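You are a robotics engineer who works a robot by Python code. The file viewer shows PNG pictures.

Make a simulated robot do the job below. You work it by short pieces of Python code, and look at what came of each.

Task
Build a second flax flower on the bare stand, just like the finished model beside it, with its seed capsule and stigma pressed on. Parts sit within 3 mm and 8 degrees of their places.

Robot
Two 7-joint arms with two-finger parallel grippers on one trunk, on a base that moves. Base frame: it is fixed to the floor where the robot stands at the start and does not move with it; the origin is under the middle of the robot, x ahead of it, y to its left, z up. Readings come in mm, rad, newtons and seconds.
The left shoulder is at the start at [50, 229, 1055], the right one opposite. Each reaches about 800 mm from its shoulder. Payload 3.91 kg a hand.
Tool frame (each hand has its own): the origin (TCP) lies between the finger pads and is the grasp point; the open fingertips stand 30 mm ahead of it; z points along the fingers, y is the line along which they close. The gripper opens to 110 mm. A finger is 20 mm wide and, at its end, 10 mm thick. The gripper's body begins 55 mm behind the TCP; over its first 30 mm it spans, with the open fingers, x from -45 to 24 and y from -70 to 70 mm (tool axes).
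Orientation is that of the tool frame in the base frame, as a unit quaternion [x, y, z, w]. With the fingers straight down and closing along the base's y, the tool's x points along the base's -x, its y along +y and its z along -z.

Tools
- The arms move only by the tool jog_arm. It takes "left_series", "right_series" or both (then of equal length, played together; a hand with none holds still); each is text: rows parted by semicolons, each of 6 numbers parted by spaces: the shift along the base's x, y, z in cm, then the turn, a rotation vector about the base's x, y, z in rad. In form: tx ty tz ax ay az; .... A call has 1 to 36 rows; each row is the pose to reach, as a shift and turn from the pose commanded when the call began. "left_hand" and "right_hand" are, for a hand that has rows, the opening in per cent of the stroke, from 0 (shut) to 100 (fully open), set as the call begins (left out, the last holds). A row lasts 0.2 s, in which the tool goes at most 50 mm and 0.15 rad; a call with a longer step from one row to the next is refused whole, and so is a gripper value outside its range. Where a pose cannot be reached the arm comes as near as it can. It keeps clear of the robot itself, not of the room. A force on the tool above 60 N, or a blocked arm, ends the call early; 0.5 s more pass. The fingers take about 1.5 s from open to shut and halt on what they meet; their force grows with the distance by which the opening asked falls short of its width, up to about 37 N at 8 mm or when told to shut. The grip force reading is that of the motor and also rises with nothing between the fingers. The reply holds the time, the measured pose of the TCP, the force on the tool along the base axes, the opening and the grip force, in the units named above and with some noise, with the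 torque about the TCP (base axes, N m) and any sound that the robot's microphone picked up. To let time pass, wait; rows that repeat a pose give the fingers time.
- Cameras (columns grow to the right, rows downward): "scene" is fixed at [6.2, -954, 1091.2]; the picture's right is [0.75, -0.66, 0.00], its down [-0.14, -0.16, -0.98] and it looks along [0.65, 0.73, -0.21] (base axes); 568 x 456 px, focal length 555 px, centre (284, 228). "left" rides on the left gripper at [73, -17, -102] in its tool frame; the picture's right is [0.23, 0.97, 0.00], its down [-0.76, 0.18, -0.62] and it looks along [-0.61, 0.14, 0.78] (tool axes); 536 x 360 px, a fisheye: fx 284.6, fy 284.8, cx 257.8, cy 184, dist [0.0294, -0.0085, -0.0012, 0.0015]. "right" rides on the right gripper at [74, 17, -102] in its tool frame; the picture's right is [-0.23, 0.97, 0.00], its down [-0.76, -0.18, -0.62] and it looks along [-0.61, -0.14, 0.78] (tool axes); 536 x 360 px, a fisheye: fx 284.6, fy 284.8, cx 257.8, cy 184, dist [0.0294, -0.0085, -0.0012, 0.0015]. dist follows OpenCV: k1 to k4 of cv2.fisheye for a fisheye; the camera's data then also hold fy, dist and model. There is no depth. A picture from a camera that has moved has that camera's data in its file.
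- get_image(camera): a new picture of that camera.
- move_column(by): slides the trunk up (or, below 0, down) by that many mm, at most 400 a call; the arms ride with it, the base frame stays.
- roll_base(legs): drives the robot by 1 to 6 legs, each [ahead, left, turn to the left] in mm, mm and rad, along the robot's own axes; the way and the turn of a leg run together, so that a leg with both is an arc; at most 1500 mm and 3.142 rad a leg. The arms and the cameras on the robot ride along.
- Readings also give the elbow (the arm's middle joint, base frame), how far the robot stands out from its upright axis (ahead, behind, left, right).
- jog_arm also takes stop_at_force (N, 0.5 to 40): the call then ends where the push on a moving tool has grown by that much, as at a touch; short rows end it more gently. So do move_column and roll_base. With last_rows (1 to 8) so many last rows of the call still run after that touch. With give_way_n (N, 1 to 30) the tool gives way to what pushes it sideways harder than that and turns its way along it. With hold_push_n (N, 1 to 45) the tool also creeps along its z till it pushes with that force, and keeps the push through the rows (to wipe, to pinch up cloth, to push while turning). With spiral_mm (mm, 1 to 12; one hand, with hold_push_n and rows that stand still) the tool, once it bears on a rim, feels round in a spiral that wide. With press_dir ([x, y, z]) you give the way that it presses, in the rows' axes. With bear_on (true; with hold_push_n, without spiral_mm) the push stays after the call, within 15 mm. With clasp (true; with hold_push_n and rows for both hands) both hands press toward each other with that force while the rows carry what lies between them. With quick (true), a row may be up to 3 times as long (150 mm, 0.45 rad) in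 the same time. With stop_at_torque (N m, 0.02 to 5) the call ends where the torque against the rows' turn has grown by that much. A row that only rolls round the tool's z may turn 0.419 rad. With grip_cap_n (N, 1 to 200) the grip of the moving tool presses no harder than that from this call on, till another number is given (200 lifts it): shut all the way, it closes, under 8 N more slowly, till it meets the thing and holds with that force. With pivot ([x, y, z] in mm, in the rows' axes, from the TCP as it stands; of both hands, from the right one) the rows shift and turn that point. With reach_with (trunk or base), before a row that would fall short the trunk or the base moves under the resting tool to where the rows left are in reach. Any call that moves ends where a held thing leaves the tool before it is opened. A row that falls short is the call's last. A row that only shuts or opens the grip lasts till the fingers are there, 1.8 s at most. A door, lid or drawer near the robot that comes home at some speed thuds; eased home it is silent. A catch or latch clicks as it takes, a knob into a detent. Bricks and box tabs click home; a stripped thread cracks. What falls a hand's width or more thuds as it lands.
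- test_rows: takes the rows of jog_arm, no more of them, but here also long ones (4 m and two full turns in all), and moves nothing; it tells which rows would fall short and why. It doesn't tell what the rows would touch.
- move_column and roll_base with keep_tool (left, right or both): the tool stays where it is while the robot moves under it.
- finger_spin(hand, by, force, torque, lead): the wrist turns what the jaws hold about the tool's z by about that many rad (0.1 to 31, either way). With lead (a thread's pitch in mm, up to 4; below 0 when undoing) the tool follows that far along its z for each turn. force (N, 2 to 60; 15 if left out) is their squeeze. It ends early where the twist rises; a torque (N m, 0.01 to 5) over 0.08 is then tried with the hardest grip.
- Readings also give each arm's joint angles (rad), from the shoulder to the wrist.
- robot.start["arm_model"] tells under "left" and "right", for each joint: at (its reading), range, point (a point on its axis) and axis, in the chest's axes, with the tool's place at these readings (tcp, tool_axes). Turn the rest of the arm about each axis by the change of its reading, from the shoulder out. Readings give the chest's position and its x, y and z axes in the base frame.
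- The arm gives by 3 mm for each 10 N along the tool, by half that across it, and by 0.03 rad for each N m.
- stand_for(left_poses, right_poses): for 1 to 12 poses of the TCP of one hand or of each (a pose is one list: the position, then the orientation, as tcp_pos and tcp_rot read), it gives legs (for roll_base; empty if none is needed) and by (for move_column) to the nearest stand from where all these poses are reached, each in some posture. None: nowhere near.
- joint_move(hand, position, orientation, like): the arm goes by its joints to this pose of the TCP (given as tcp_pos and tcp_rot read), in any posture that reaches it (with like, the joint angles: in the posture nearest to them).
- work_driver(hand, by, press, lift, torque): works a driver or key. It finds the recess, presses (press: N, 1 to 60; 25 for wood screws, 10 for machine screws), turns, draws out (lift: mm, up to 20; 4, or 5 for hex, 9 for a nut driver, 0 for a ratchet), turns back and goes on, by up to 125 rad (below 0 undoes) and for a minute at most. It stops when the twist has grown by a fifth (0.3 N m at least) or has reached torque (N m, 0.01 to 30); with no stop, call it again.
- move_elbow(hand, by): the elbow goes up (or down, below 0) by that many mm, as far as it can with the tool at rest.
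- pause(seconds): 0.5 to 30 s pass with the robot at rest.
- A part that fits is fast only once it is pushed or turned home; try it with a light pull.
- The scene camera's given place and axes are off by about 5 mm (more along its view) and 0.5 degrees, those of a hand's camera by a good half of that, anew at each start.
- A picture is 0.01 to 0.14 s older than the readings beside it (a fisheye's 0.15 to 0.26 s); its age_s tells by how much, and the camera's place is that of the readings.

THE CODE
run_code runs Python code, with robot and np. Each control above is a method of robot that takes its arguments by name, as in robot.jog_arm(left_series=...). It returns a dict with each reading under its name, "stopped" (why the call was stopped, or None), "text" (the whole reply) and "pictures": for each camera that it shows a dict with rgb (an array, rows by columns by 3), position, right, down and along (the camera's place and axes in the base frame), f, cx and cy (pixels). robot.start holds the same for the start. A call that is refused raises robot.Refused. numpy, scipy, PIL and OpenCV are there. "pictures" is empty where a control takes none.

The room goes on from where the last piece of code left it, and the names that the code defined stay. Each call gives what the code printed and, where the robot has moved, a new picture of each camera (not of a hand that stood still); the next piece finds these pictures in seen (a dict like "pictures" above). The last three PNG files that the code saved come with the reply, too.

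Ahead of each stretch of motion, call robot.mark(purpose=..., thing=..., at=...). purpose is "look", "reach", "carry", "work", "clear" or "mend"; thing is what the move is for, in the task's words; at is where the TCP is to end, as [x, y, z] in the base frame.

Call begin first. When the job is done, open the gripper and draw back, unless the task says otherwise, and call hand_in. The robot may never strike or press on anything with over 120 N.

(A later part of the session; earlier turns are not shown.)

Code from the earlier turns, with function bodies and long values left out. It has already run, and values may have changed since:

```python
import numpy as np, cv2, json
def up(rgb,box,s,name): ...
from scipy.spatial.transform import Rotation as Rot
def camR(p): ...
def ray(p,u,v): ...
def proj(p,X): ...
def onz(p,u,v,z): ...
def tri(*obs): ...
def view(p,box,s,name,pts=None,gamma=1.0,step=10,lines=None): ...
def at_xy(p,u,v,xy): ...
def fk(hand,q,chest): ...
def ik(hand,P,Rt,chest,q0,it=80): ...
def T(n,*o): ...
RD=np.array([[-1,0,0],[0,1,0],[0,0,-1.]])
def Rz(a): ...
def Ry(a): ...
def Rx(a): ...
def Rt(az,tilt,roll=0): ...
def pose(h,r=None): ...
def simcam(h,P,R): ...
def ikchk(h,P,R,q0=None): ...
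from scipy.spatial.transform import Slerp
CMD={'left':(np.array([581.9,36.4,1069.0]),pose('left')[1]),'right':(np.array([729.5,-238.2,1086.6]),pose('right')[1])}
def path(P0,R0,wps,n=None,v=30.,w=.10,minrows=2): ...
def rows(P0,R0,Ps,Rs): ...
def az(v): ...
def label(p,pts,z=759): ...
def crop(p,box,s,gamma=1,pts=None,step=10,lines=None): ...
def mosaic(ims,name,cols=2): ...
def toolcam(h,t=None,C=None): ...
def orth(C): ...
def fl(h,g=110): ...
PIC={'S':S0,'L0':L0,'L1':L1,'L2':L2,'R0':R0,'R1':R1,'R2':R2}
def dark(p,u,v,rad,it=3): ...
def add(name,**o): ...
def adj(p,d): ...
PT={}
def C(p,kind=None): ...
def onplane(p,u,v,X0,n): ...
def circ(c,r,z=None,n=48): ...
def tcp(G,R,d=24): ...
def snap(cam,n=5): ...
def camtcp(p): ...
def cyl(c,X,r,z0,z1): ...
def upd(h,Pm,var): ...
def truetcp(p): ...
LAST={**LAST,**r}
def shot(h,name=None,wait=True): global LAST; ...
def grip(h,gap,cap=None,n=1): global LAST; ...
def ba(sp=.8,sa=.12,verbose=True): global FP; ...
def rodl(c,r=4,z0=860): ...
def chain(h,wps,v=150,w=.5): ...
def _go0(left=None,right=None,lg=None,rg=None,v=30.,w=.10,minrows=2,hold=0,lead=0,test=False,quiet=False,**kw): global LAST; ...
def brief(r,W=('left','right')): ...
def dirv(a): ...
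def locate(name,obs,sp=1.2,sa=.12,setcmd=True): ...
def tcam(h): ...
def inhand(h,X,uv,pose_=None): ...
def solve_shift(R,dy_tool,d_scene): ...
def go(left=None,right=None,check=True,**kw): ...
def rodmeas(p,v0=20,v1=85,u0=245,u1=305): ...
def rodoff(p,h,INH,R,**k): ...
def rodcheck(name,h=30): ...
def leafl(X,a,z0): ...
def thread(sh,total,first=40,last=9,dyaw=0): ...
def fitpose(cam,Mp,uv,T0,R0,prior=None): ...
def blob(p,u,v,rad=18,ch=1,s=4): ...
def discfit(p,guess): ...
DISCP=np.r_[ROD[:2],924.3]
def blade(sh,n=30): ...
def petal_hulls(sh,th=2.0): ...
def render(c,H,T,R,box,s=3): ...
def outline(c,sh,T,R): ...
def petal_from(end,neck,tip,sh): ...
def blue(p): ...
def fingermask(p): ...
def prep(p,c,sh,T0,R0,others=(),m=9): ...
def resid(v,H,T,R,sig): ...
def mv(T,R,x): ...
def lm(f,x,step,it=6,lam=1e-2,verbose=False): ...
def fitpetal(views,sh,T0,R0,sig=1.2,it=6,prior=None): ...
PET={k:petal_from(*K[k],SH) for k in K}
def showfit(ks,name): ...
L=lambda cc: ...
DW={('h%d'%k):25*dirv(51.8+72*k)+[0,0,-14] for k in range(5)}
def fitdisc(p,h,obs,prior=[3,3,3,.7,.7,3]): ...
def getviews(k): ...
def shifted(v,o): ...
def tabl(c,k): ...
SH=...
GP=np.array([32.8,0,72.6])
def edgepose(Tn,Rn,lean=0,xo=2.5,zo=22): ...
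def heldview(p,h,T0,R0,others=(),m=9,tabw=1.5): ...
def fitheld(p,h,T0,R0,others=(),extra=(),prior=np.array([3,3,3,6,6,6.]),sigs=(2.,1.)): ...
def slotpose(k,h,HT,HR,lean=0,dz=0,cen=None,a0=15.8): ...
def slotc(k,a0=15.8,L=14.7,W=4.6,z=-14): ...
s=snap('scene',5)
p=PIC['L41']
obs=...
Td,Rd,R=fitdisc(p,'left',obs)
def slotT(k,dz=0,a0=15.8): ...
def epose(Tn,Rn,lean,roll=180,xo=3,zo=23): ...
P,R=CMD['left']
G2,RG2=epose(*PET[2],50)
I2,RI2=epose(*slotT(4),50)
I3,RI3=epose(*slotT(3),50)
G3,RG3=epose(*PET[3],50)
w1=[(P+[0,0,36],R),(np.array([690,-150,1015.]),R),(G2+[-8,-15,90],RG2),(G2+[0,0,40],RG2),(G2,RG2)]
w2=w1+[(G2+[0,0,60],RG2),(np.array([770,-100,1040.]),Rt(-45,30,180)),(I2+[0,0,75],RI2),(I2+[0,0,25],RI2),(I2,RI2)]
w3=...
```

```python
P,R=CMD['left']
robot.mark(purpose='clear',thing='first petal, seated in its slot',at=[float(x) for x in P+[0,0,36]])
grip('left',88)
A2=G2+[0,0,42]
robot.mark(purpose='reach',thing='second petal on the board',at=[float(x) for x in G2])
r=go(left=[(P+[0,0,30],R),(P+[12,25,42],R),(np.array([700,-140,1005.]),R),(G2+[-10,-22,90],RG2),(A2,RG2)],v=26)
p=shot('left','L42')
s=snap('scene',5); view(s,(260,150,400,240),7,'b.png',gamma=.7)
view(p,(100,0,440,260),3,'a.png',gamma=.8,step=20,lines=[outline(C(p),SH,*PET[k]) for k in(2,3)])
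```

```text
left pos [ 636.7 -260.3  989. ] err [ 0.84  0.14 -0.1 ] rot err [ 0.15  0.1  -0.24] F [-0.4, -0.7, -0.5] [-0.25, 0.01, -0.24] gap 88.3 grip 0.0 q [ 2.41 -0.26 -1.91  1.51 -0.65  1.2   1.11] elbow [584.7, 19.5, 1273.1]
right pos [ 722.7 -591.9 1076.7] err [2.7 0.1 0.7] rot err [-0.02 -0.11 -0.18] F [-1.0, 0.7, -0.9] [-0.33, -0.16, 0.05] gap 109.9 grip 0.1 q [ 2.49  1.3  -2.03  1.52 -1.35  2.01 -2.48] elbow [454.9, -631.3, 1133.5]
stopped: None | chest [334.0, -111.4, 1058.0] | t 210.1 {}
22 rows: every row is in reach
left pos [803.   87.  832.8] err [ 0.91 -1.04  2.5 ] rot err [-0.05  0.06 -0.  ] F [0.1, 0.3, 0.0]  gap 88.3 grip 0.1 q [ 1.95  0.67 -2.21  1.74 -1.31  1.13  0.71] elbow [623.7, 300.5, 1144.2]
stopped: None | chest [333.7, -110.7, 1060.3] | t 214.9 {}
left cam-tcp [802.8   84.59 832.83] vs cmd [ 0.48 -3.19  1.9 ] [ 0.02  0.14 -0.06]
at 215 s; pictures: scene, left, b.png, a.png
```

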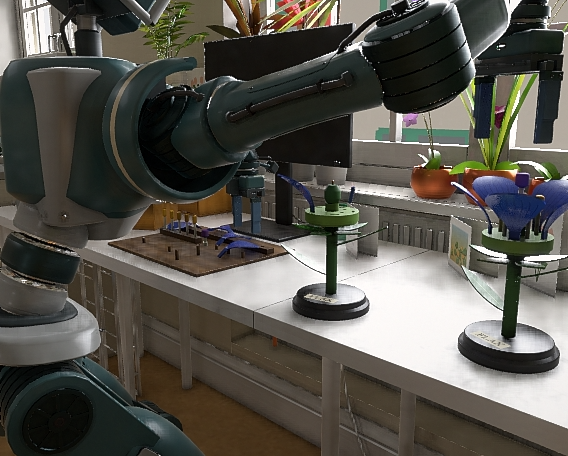

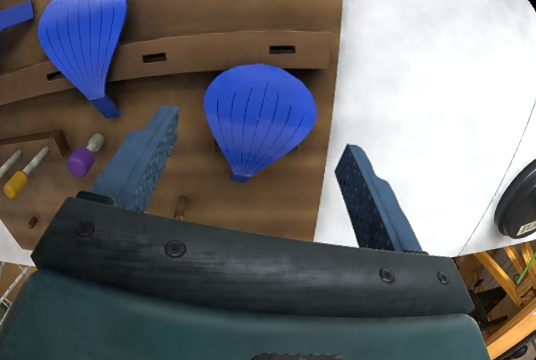

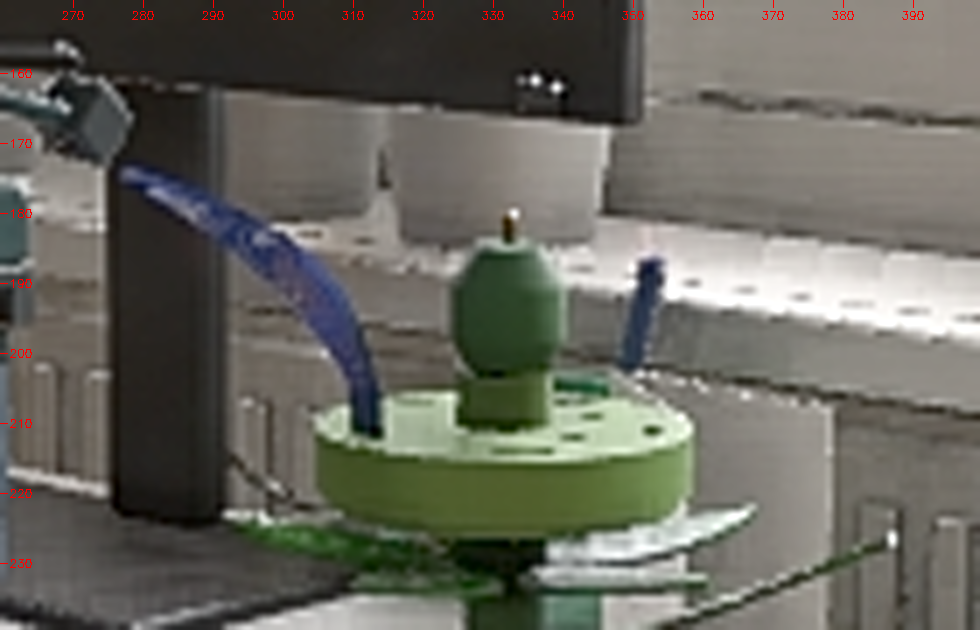

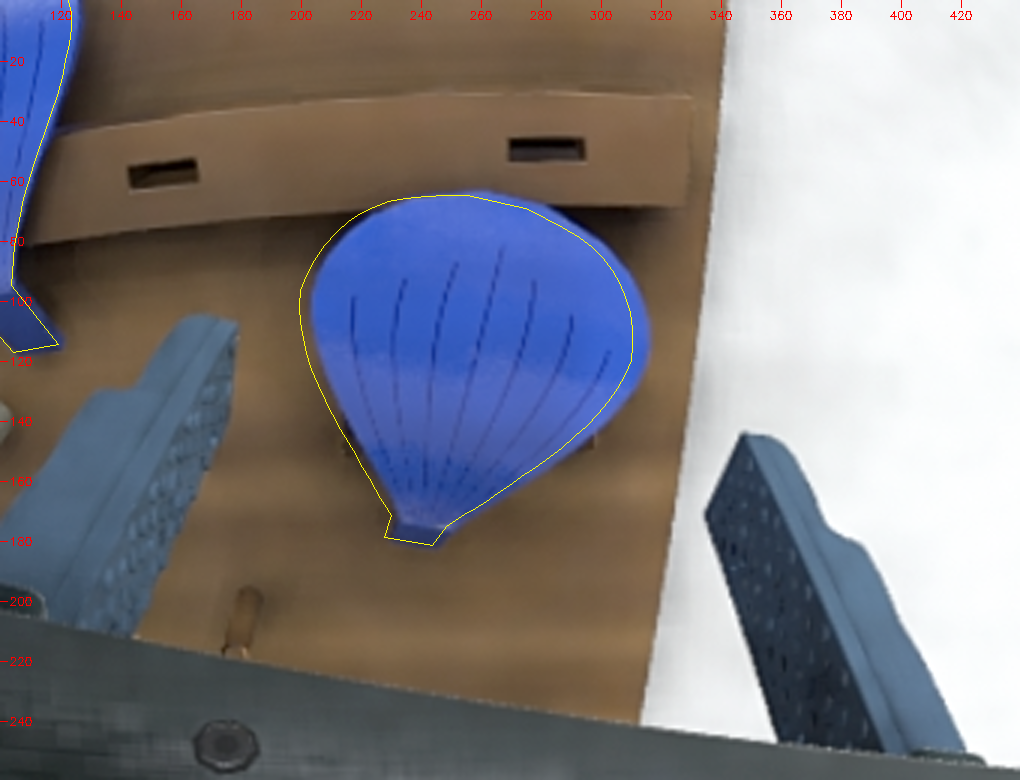

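```python
P,R=truetcp(p)
T0=R.T@(PET[2][0]-P); R0=R.T@PET[2][1]
T1,R1=fitheld(p,'left',T0,R0,prior=np.array([4,4,.7,1.5,1.5,3.]))
print('GP tool',T0+R0@GP,T1+R1@GP,'y axis',R1[:,1])
view(p,(180,40,340,200),6,'a.png',gamma=.8,step=10,lines=[outline(tcam('left'),SH,T1,R1)])
```

```text
held fit [ 2.29  2.33 -2.23  0.1   0.24  0.74] 27.2
held fit [ 0.36  0.05 -1.04  0.8   0.42 -0.17] 27.8
GP tool [ 1.74 -3.9  67.47] [ 4.41 -1.31 63.92] y axis [ 0.01 -1.   -0.02]
at 215 s; pictures: a.png
```

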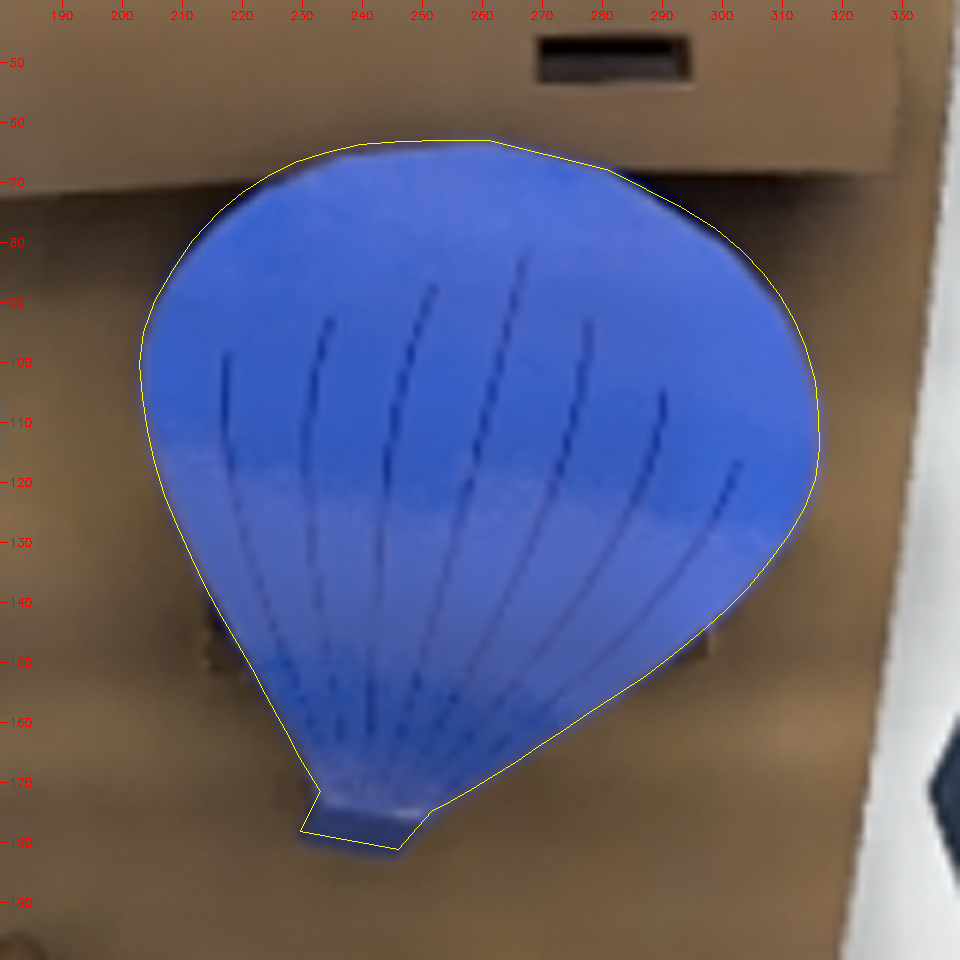

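```python
P,R=CMD['left']; d=np.array([1.2,-1.5,42.5]); Pn=P+R@d
r=go(left=[(Pn,R)],v=8,stop_at_force=4)
p=shot('left','L43')
T2,R2=fitheld(p,'left',T1-d,R1,prior=np.array([3,3,3,1.5,1.5,3.]))
print('GP tool',T2+R2@GP)
view(p,(130,50,400,240),4,'a.png',gamma=.8,step=10,lines=[outline(tcam('left'),SH,T2,R2)])
```

```text
7 rows: every row is in reach
left pos [804.   88.3 788.4] err [ 0.31 -0.07 -0.01] rot err [-0.05  0.06 -0.  ] F [-0.3, 0.6, -0.8]  gap 88.3 grip 0.1 q [ 1.83  0.66 -2.19  1.71 -1.39  1.08  0.73] elbow [632.0, 297.1, 1111.8]
stopped: None | chest [334.1, -110.2, 1058.1] | t 217.7 {}
left cam-tcp [804.03  85.58 788.19] vs cmd [ 0.27 -2.78 -0.22] [-0.11  0.18 -0.  ]
held fit [-0.09  1.21 -0.32 -0.03 -0.08 -0.29] 17.6
held fit [-0. -0. -0.  0. -0.  0.] 34.4
GP tool [ 3.12  1.28 21.13]
at 218 s; pictures: scene, left, a.png
```

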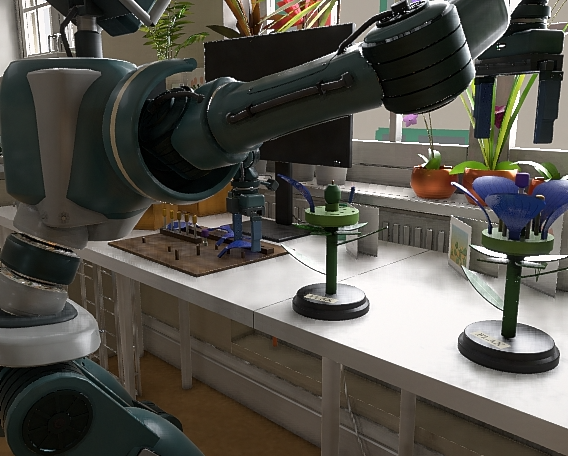

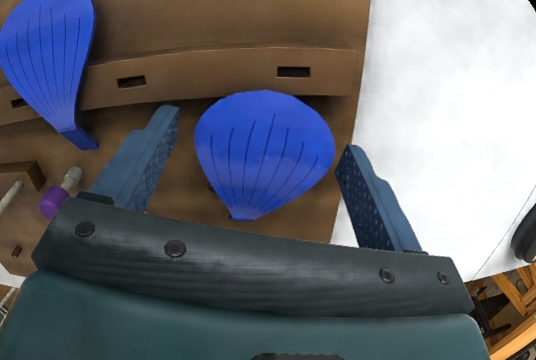

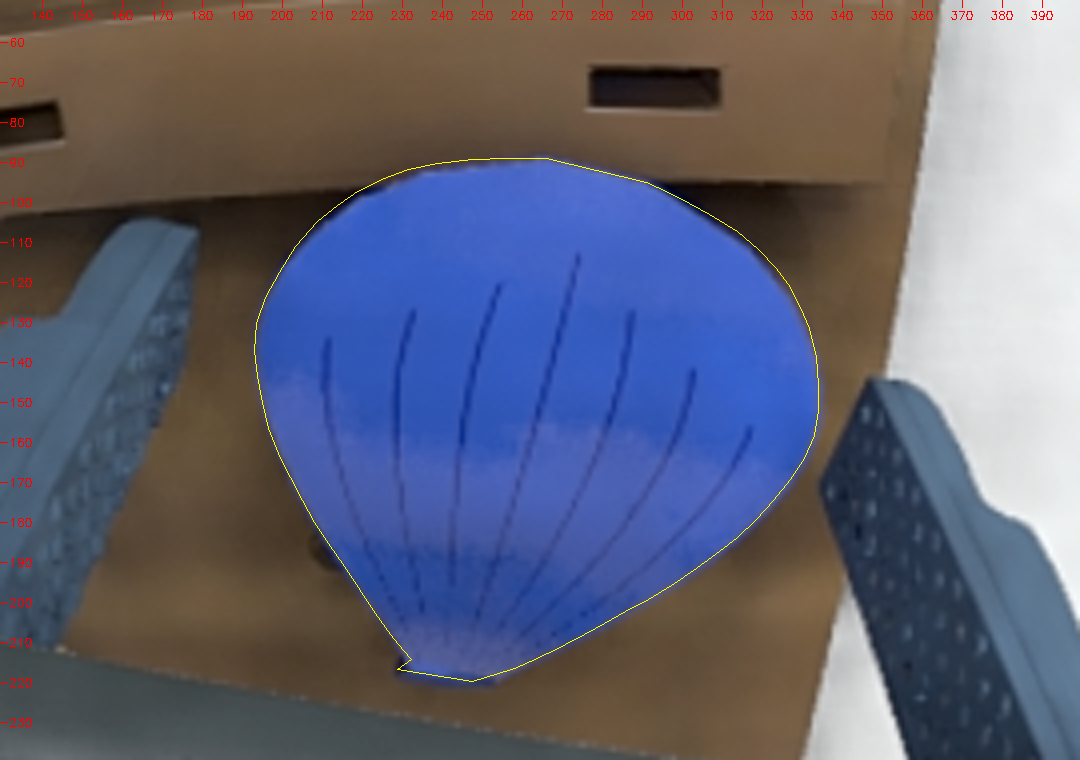

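```python
grip('left',0,cap=15)
p=shot('left','L44')
T3,R3=fitheld(p,'left',T2-[0,1,0],R2,prior=np.array([3,3,3,3,3,3.]))
print('GP tool',T3+R3@GP,T3,R3)
view(p,(130,50,400,240),4,'a.png',gamma=.8,step=10,lines=[outline(tcam('left'),SH,T3,R3)])
```

```text
left pos [803.7  88.5 788.6] err [-0.06  0.15  0.19] rot err [-0.05  0.06 -0.  ] F [-1.1, 0.0, -0.7] [-0.04, 0.1, -0.04] gap 71.4 grip 14.9 q [ 1.83  0.66 -2.19  1.71 -1.4   1.08  0.73] elbow [632.0, 297.1, 1111.8]
right pos [ 722.8 -591.9 1076.7] err [2.8 0.1 0.7] rot err [ 0.    0.   -0.29] F [0.5, 0.4, 0.1] [-0.15, 0.06, -0.01] gap 109.9 grip 0.0 q [ 2.49  1.3  -2.03  1.52 -1.35  2.01 -2.48] elbow [451.3, -633.4, 1133.9]
stopped: None | chest [334.2, -110.2, 1058.1] | t 219.7 {}
left cam-tcp [804.04  85.66 788.29] vs cmd [ 0.28 -2.7  -0.12] [-0.12  0.17  0.01]
held fit [-0.27 -0.15  0.15  0.72 -0.29 -0.72] 13.6
held fit [-0. -0. -0.  0. -0.  0.] 27.3
GP tool [ 2.84 -0.21 21.4 ] [-73.7   -0.16  43.5 ] [[ 0.65 -0.01  0.76]
 [-0.03 -1.    0.01]
 [ 0.76 -0.03 -0.65]]
at 220 s; pictures: scene, left, a.png
```

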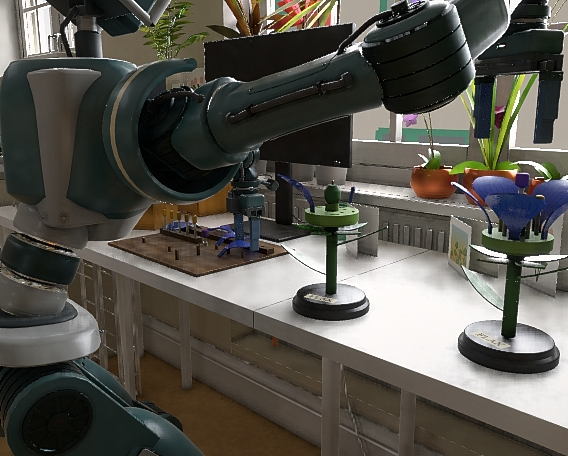

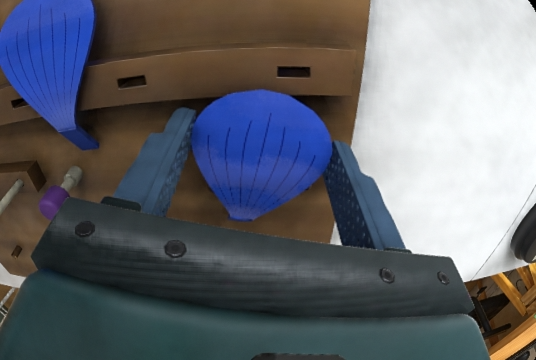

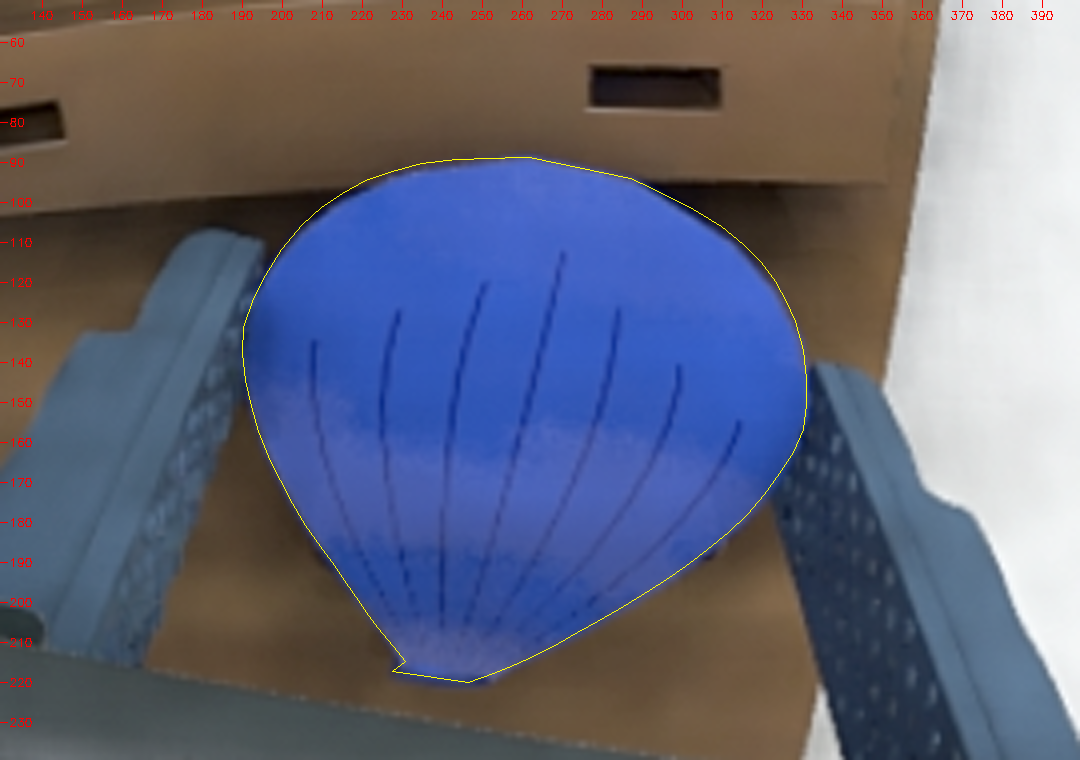

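```python
HT,HR=T3.copy(),orth(R3)
def insp(k,dz=0,dr=0,dt=0,a0=15.8):
    # tool pose with the tab end dz above the disc top
    a=a0+72*k; Rp=Rz(a); Tp=DISCP+[0,0,-14+dz]+(37+dr)*dirv(a)+dt*dirv(a+90); R=Rp@HR.T; return Tp-R@HT,R
P,R=CMD['left']; Pa,Ra=insp(4,12,2.5)
sl=Slerp([0,1],Rot.from_matrix([R,Ra])); mid=lambda t:sl(t).as_matrix()
print(Pa,Ra.round(2))
robot.mark(purpose='carry',thing='second petal to its slot in the disc',at=[float(x) for x in insp(4,-16.5)[0]])
wps=[(P+[0,0,22],R),(P+[-2,-6,62],R),(np.array([790,-30,945.]),mid(.4)),(np.array([775,-190,1035.]),mid(.85)),(Pa+[14,36,24],Ra),(Pa,Ra)]
r=go(left=wps,v=21,w=.06)
p=shot('left','L45')
s=snap('scene',5); view(s,(260,110,420,240),6,'b.png',gamma=.7,lines=[outline(C(s),SH,Pa+Ra@HT,Ra@HR)])
view(p,(150,70,380,250),5,'a.png',gamma=.8,step=10,lines=[outline(tcam('left'),SH,HT,HR)])
```

```text
[ 737.44 -331.65 1006.61] [[ 0.35 -0.85  0.4 ]
 [-0.54 -0.53 -0.65]
 [ 0.76  0.01 -0.65]]
31 rows: every row is in reach
left pos [ 737.8 -331.6 1007.1] err [0.36 0.05 0.49] rot err [ 0.15 -0.06  0.25] F [0.0, -0.3, -0.1]  gap 71.3 grip 14.0 q [ 2.04 -0.05 -1.77  1.69 -1.86  0.7   1.06] elbow [660.8, 82.7, 1196.3]
stopped: None | chest [334.3, -110.9, 1058.8] | t 226.9 {}
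left cam-tcp [ 737.29 -333.95 1005.59] vs cmd [-0.22 -2.31 -1.11] [ 0.1  -0.27  0.23]
at 227 s; pictures: scene, left, b.png, a.png
```

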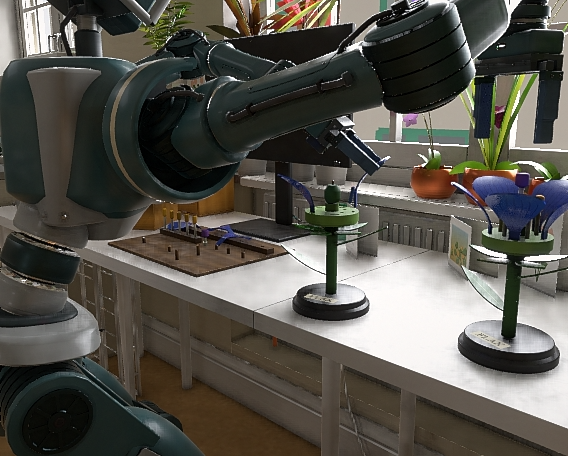

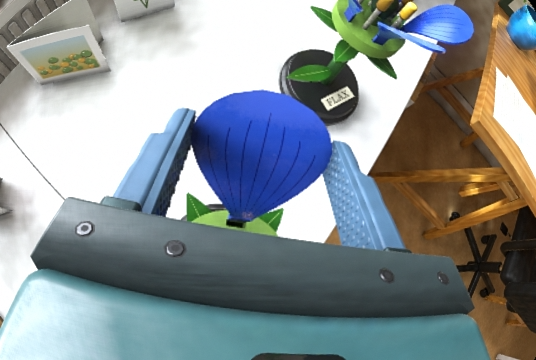

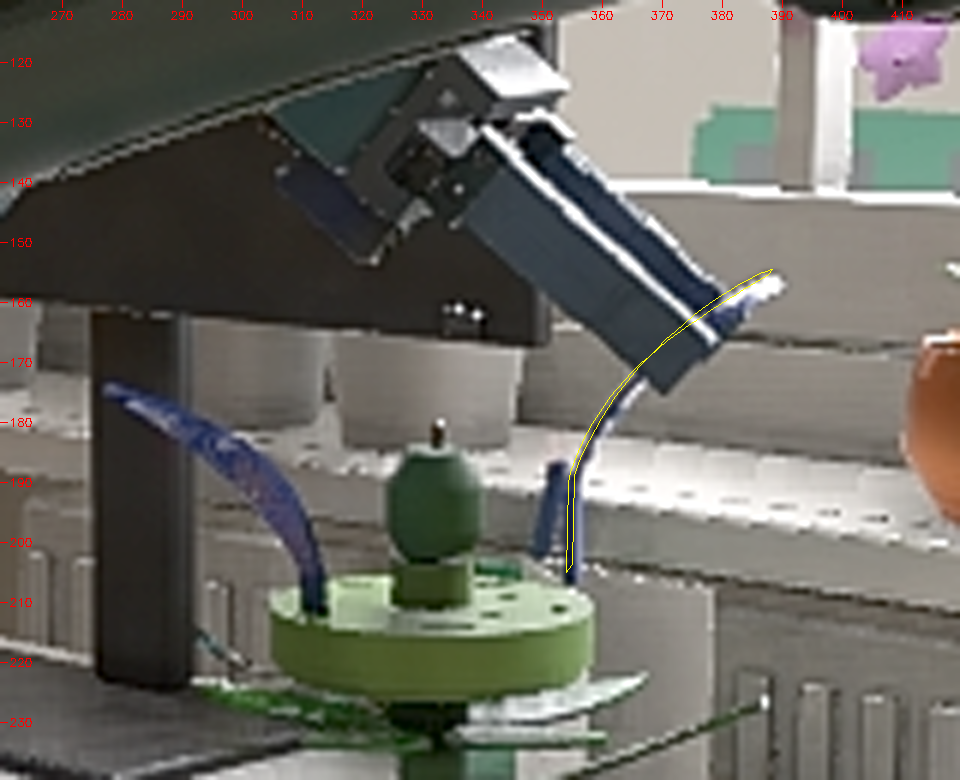

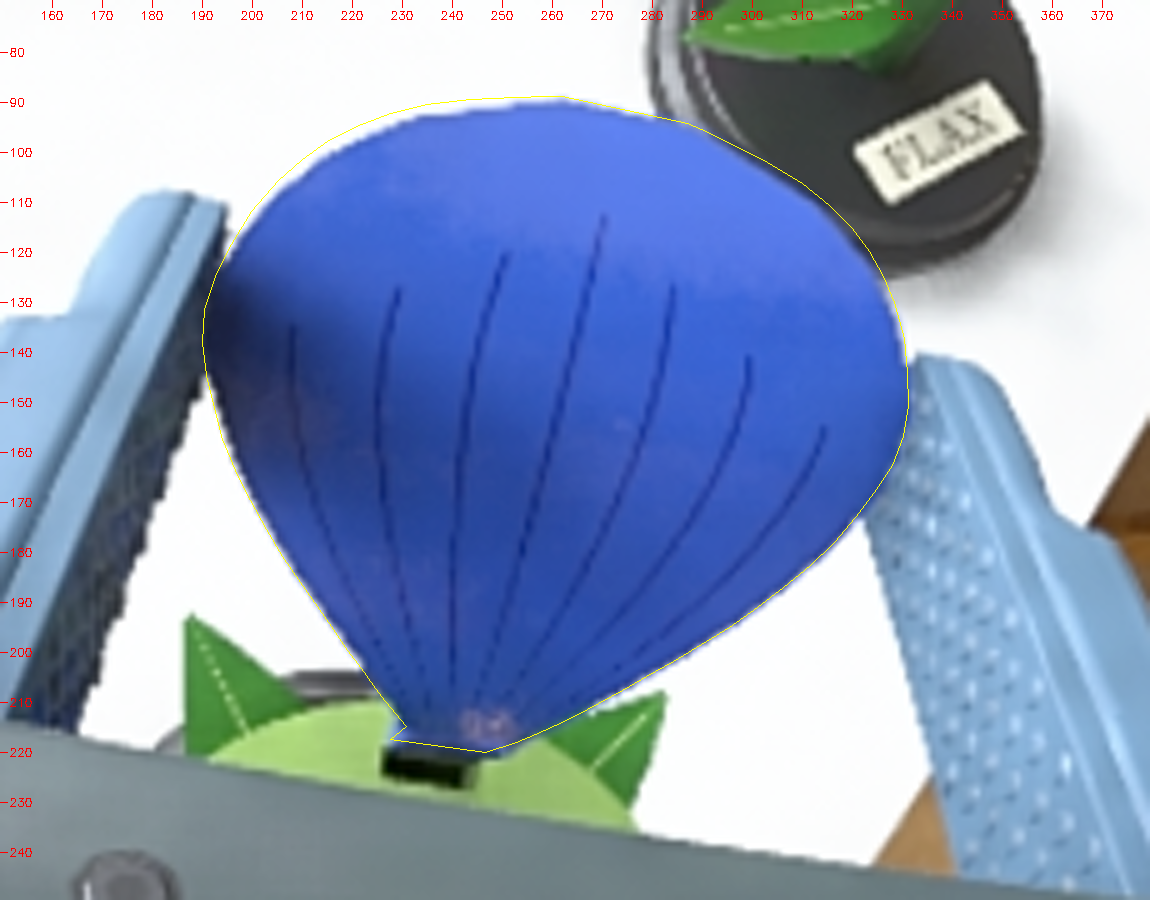

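```python
pp=snap('left',6); PIC['L45b']=pp
view(pp,(215,205,265,240),22,'a.png',gamma=.55,step=2)
view(s,(335,185,375,220),26,'b.png',gamma=.7,step=2)
cs=C(s); print(proj(cs,DISCP+slotc(4)),proj(cs,Pa+Ra@HT), proj(cs,DISCP+DW['h3']),proj(cs,DISCP+DW['h4']),proj(cs,DISCP+DW['s3']))
P,R=truetcp(p); print(proj(tcam('left'),(DISCP+slotc(4)-P)@R))
P,R=CMD['left']; print(proj(tcam('left'),(DISCP+slotc(4)-P)@R))
```

```text
[[350.9  211.73]
 [352.07 210.22]
 [354.68 210.33]
 [353.55 211.84]] [354.39 204.3 ] [341.96 212.14] [344.51 209.14] [334.95 214.11]
[[242.54 229.47]
 [223.26 226.71]
 [224.12 220.65]
 [243.35 223.45]]
[[244.07 227.19]
 [224.93 224.5 ]
 [225.75 218.48]
 [244.85 221.21]]
at 227 s; pictures: a.png, b.png
```

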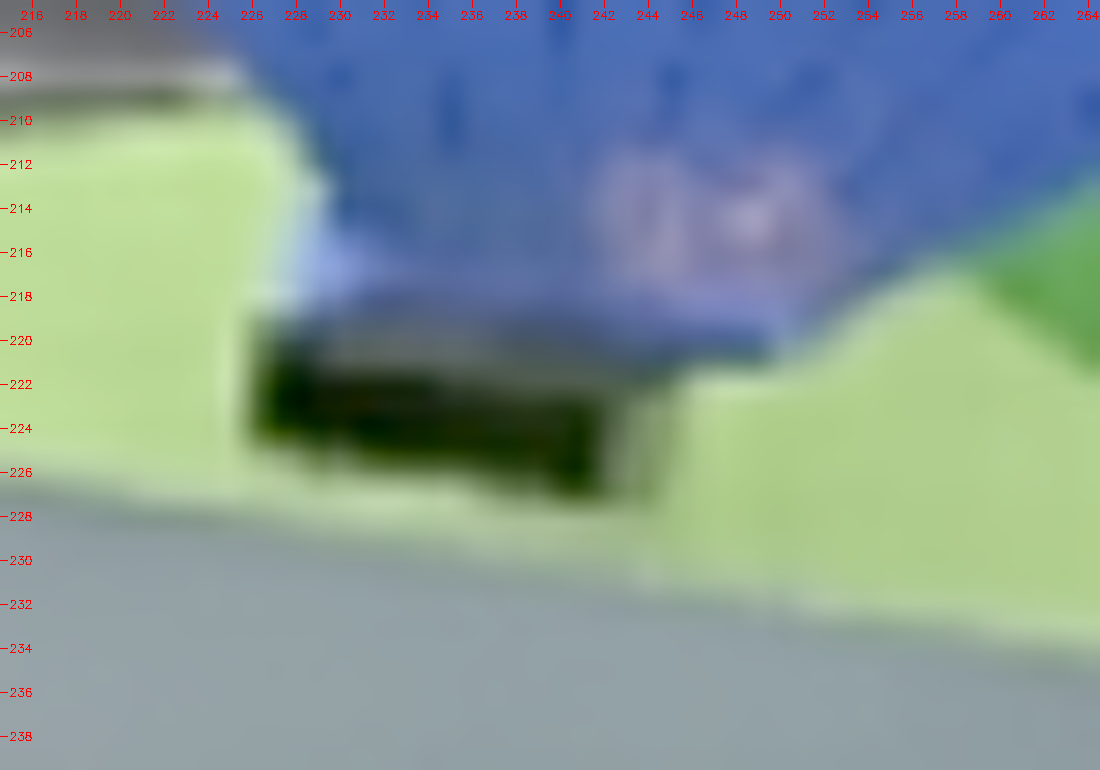

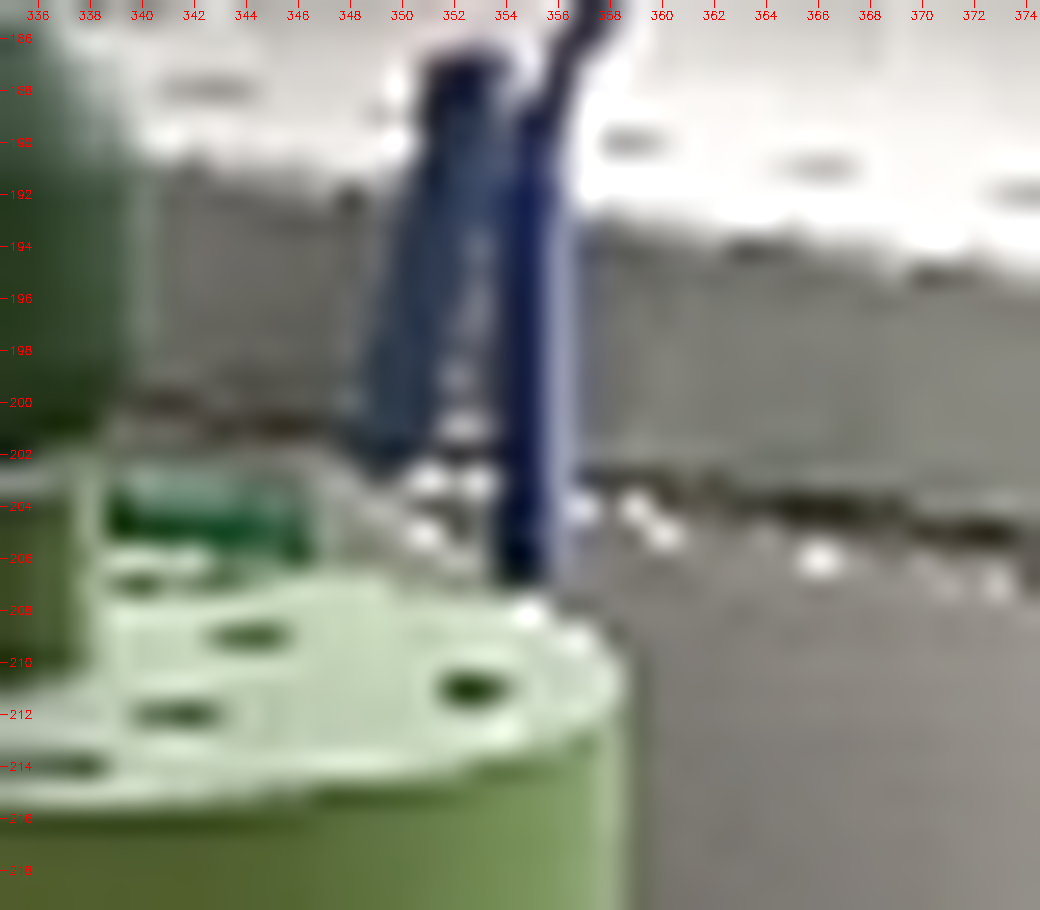

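```python
def slotframe(h,k,uv,hgt,a0=15.8):
    # point seen at uv, at height hgt over the disc top, in (radial, lateral) of slot k, by the commanded pose
    P,R=CMD[h]; t=tcam(h); o=P+R@t['position']; d=R@ray(t,*uv); X=o+d*(DISCP[2]-14+hgt-o[2])/d[2]; a=a0+72*k
    return np.array([(X-DISCP)@dirv(a)-37,(X-DISCP)@dirv(a+90)]).round(2)
for nm,uv,hh in(('slot in-L',(225.7,224.6),0),('slot in-R',(244.6,227.6),0),('tab end L',(227.8,218.6),8),('tab end R',(246,221.2),8),('neck L',(230,217),35),('neck R',(251,220.3),35)):
    print(nm,slotframe('left',4,uv,hh))
P,R=CMD['left']; t=tcam('left'); print('cam',(P+R@t['position']-DISCP)@np.c_[dirv(303.8),dirv(33.8),[0,0,1]])
for dz in(0,2,4):
  d=ray(t,*proj(t,HT+HR@GP)); Tq=HT+d*dz
  print(dz,((P+R@Tq-DISCP)@np.c_[dirv(303.8),dirv(33.8),[0,0,1]]-[37,0,-14]).round(2))
print(blade(SH)[1:3])
```

```text
slot in-L [-2.29  6.76]
slot in-R [-2.56 -7.79]
tab end L [1.9  6.38]
tab end R [ 1.9  -7.12]
neck L [1.32 7.11]
neck R [ 1.12 -6.52]
cam [ 25.16  21.48 201.1 ]
0 [ 2.53  0.06 12.09]
2 [ 3.2  -0.25 10.23]
4 [ 3.87 -0.55  8.37]
(array([ 0.  ,  0.98,  2.11,  3.38,  4.79,  6.34,  8.  ,  9.79, 11.68, 13.69, 15.79, 17.98, 20.26, 22.63, 25.07, 27.58, 30.16, 32.8 , 35.49, 38.24, 41.04,
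       43.88, 45.81, 47.6 , 49.23, 50.68, 51.95, 53.03, 53.87, 54.47, 54.73]), array([26.3 , 29.55, 32.75, 35.89, 38.98, 42.  , 44.95, 47.84, 50.65, 53.39, 56.05, 58.64, 61.15, 63.59, 65.94, 68.22, 70.43, 72.56, 74.62, 76.61, 78.53,
       80.39, 81.6 , 82.68, 83.64, 84.49, 85.2 , 85.8 , 86.26, 86.59, 86.73]))
at 227 s; pictures: none, as the robot has not moved
```

```python
P,R=CMD['left']; Pn=P-3.5*dirv(303.8)-.15*dirv(33.8)+[0,0,-5]
r=go(left=[(Pn,R)],v=3)
p=shot('left','L46'); pp=snap('left',5)
view(pp,(215,205,265,240),22,'a.png',gamma=.55,step=2)
s=snap('scene',5); view(s,(335,185,375,220),26,'b.png',gamma=.7,step=2)
```

```text
4 rows: every row is in reach
left pos [ 735.4 -329.4 1001.3] err [-0.03 -0.58 -0.4 ] rot err [ 0.05 -0.01  0.2 ] F [0.4, -0.8, 0.2]  gap 71.3 grip 14.2 q [ 2.04 -0.04 -1.78  1.71 -1.89  0.7   1.09] elbow [660.6, 83.8, 1193.9]
stopped: None | chest [334.3, -111.0, 1058.8] | t 228.4 {}
left cam-tcp [ 735.43 -331.31 1002.02] vs cmd [ 0.   -2.41  0.38] [ 0.07 -0.12  0.17]
at 229 s; pictures: scene, left, a.png, b.png
```

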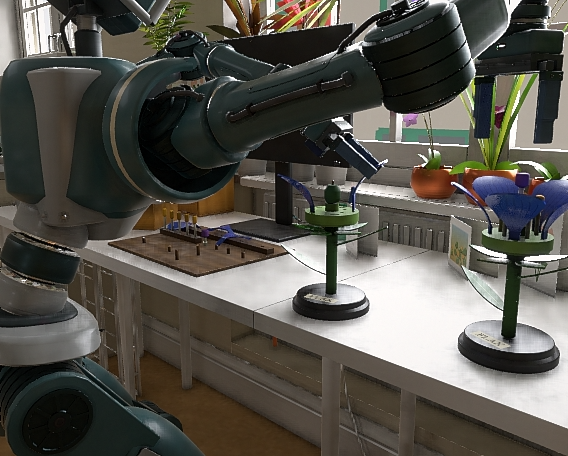

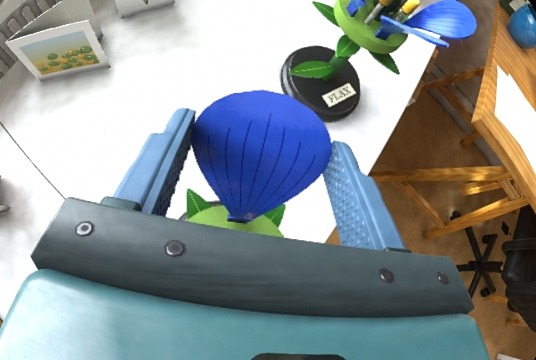

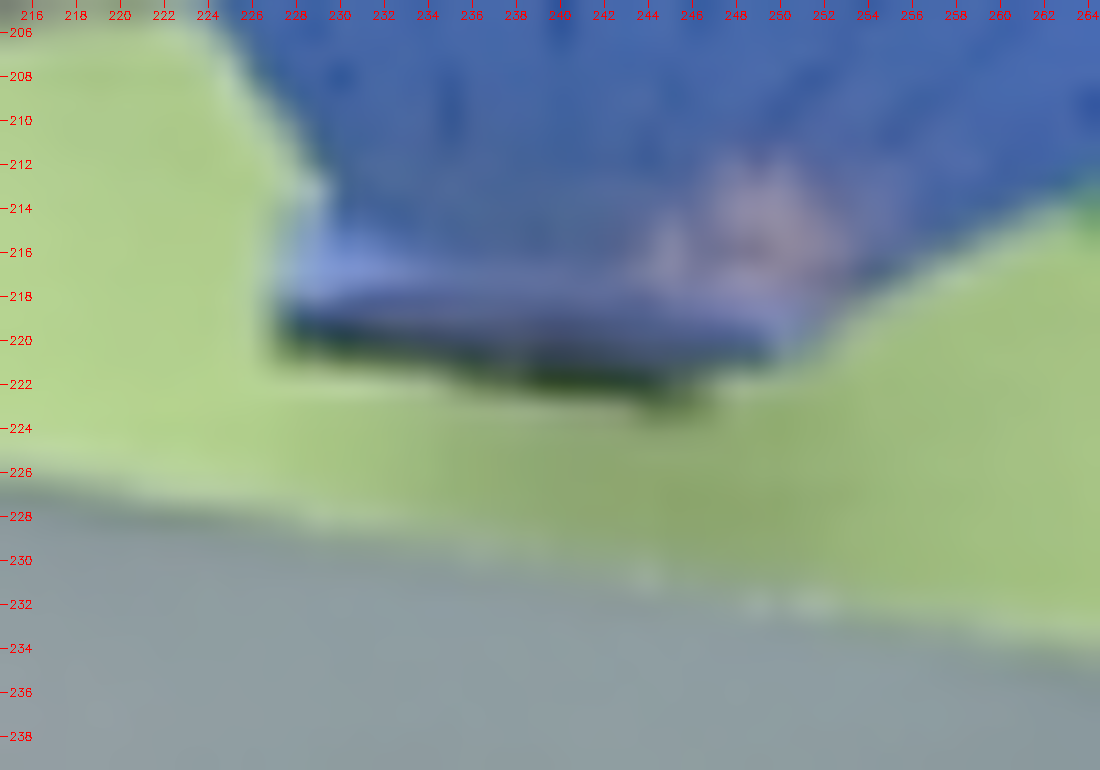

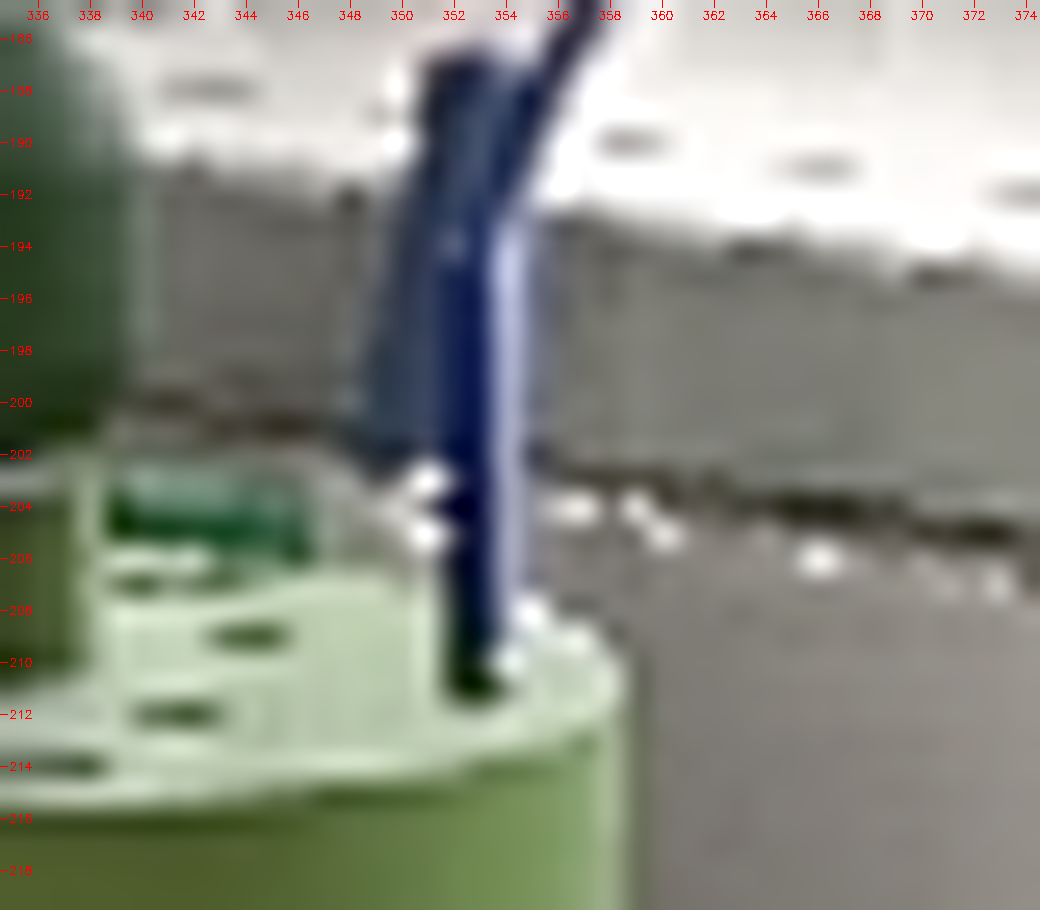

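```python
P,R=CMD['left']; z0=P[2]; Pn=P-.3*dirv(303.8)-.2*dirv(33.8)
r=go(left=[(Pn+[0,0,-1],R),(Pn+[0,0,-21.5],R)],v=1.4,stop_at_force=2.0)
print(z0-CMD['left'][0][2])
p=shot('left','L47'); print(LAST['left_mean force'])
view(p,(150,70,380,250),5,'a.png',gamma=.8,step=10,lines=[outline(tcam('left'),SH,HT,HR)])
s=snap('scene',5); view(s,(265,130,405,240),8,'b.png',gamma=.7)
```

```text
18 rows: every row is in reach
left pos [ 735.  -329.   983.2] err [0. 0. 0.] rot err [0. 0. 0.] F [0.6, 0.0, 1.8]  gap 71.3 grip 13.8 q [ 2.   -0.05 -1.8   1.72 -1.96  0.7   1.13] elbow [666.6, 84.0, 1184.5]
stopped: stopped in row 18 (left hand): the force on the tool changed by as much as was asked; the commanded pose now lies on the row's line, as far along as the tool got | chest [334.2, -111.0, 1058.8] | t 232.9 {}
cmd now [ 735.09 -328.77  983.18]
18.45146068508575
left cam-tcp [ 735.25 -331.45  982.43] vs cmd [ 0.15 -2.68 -0.76] [ 0.05 -0.27  0.17]
[0.7, -0.52, 0.46]
at 233 s; pictures: scene, left, a.png, b.png
```

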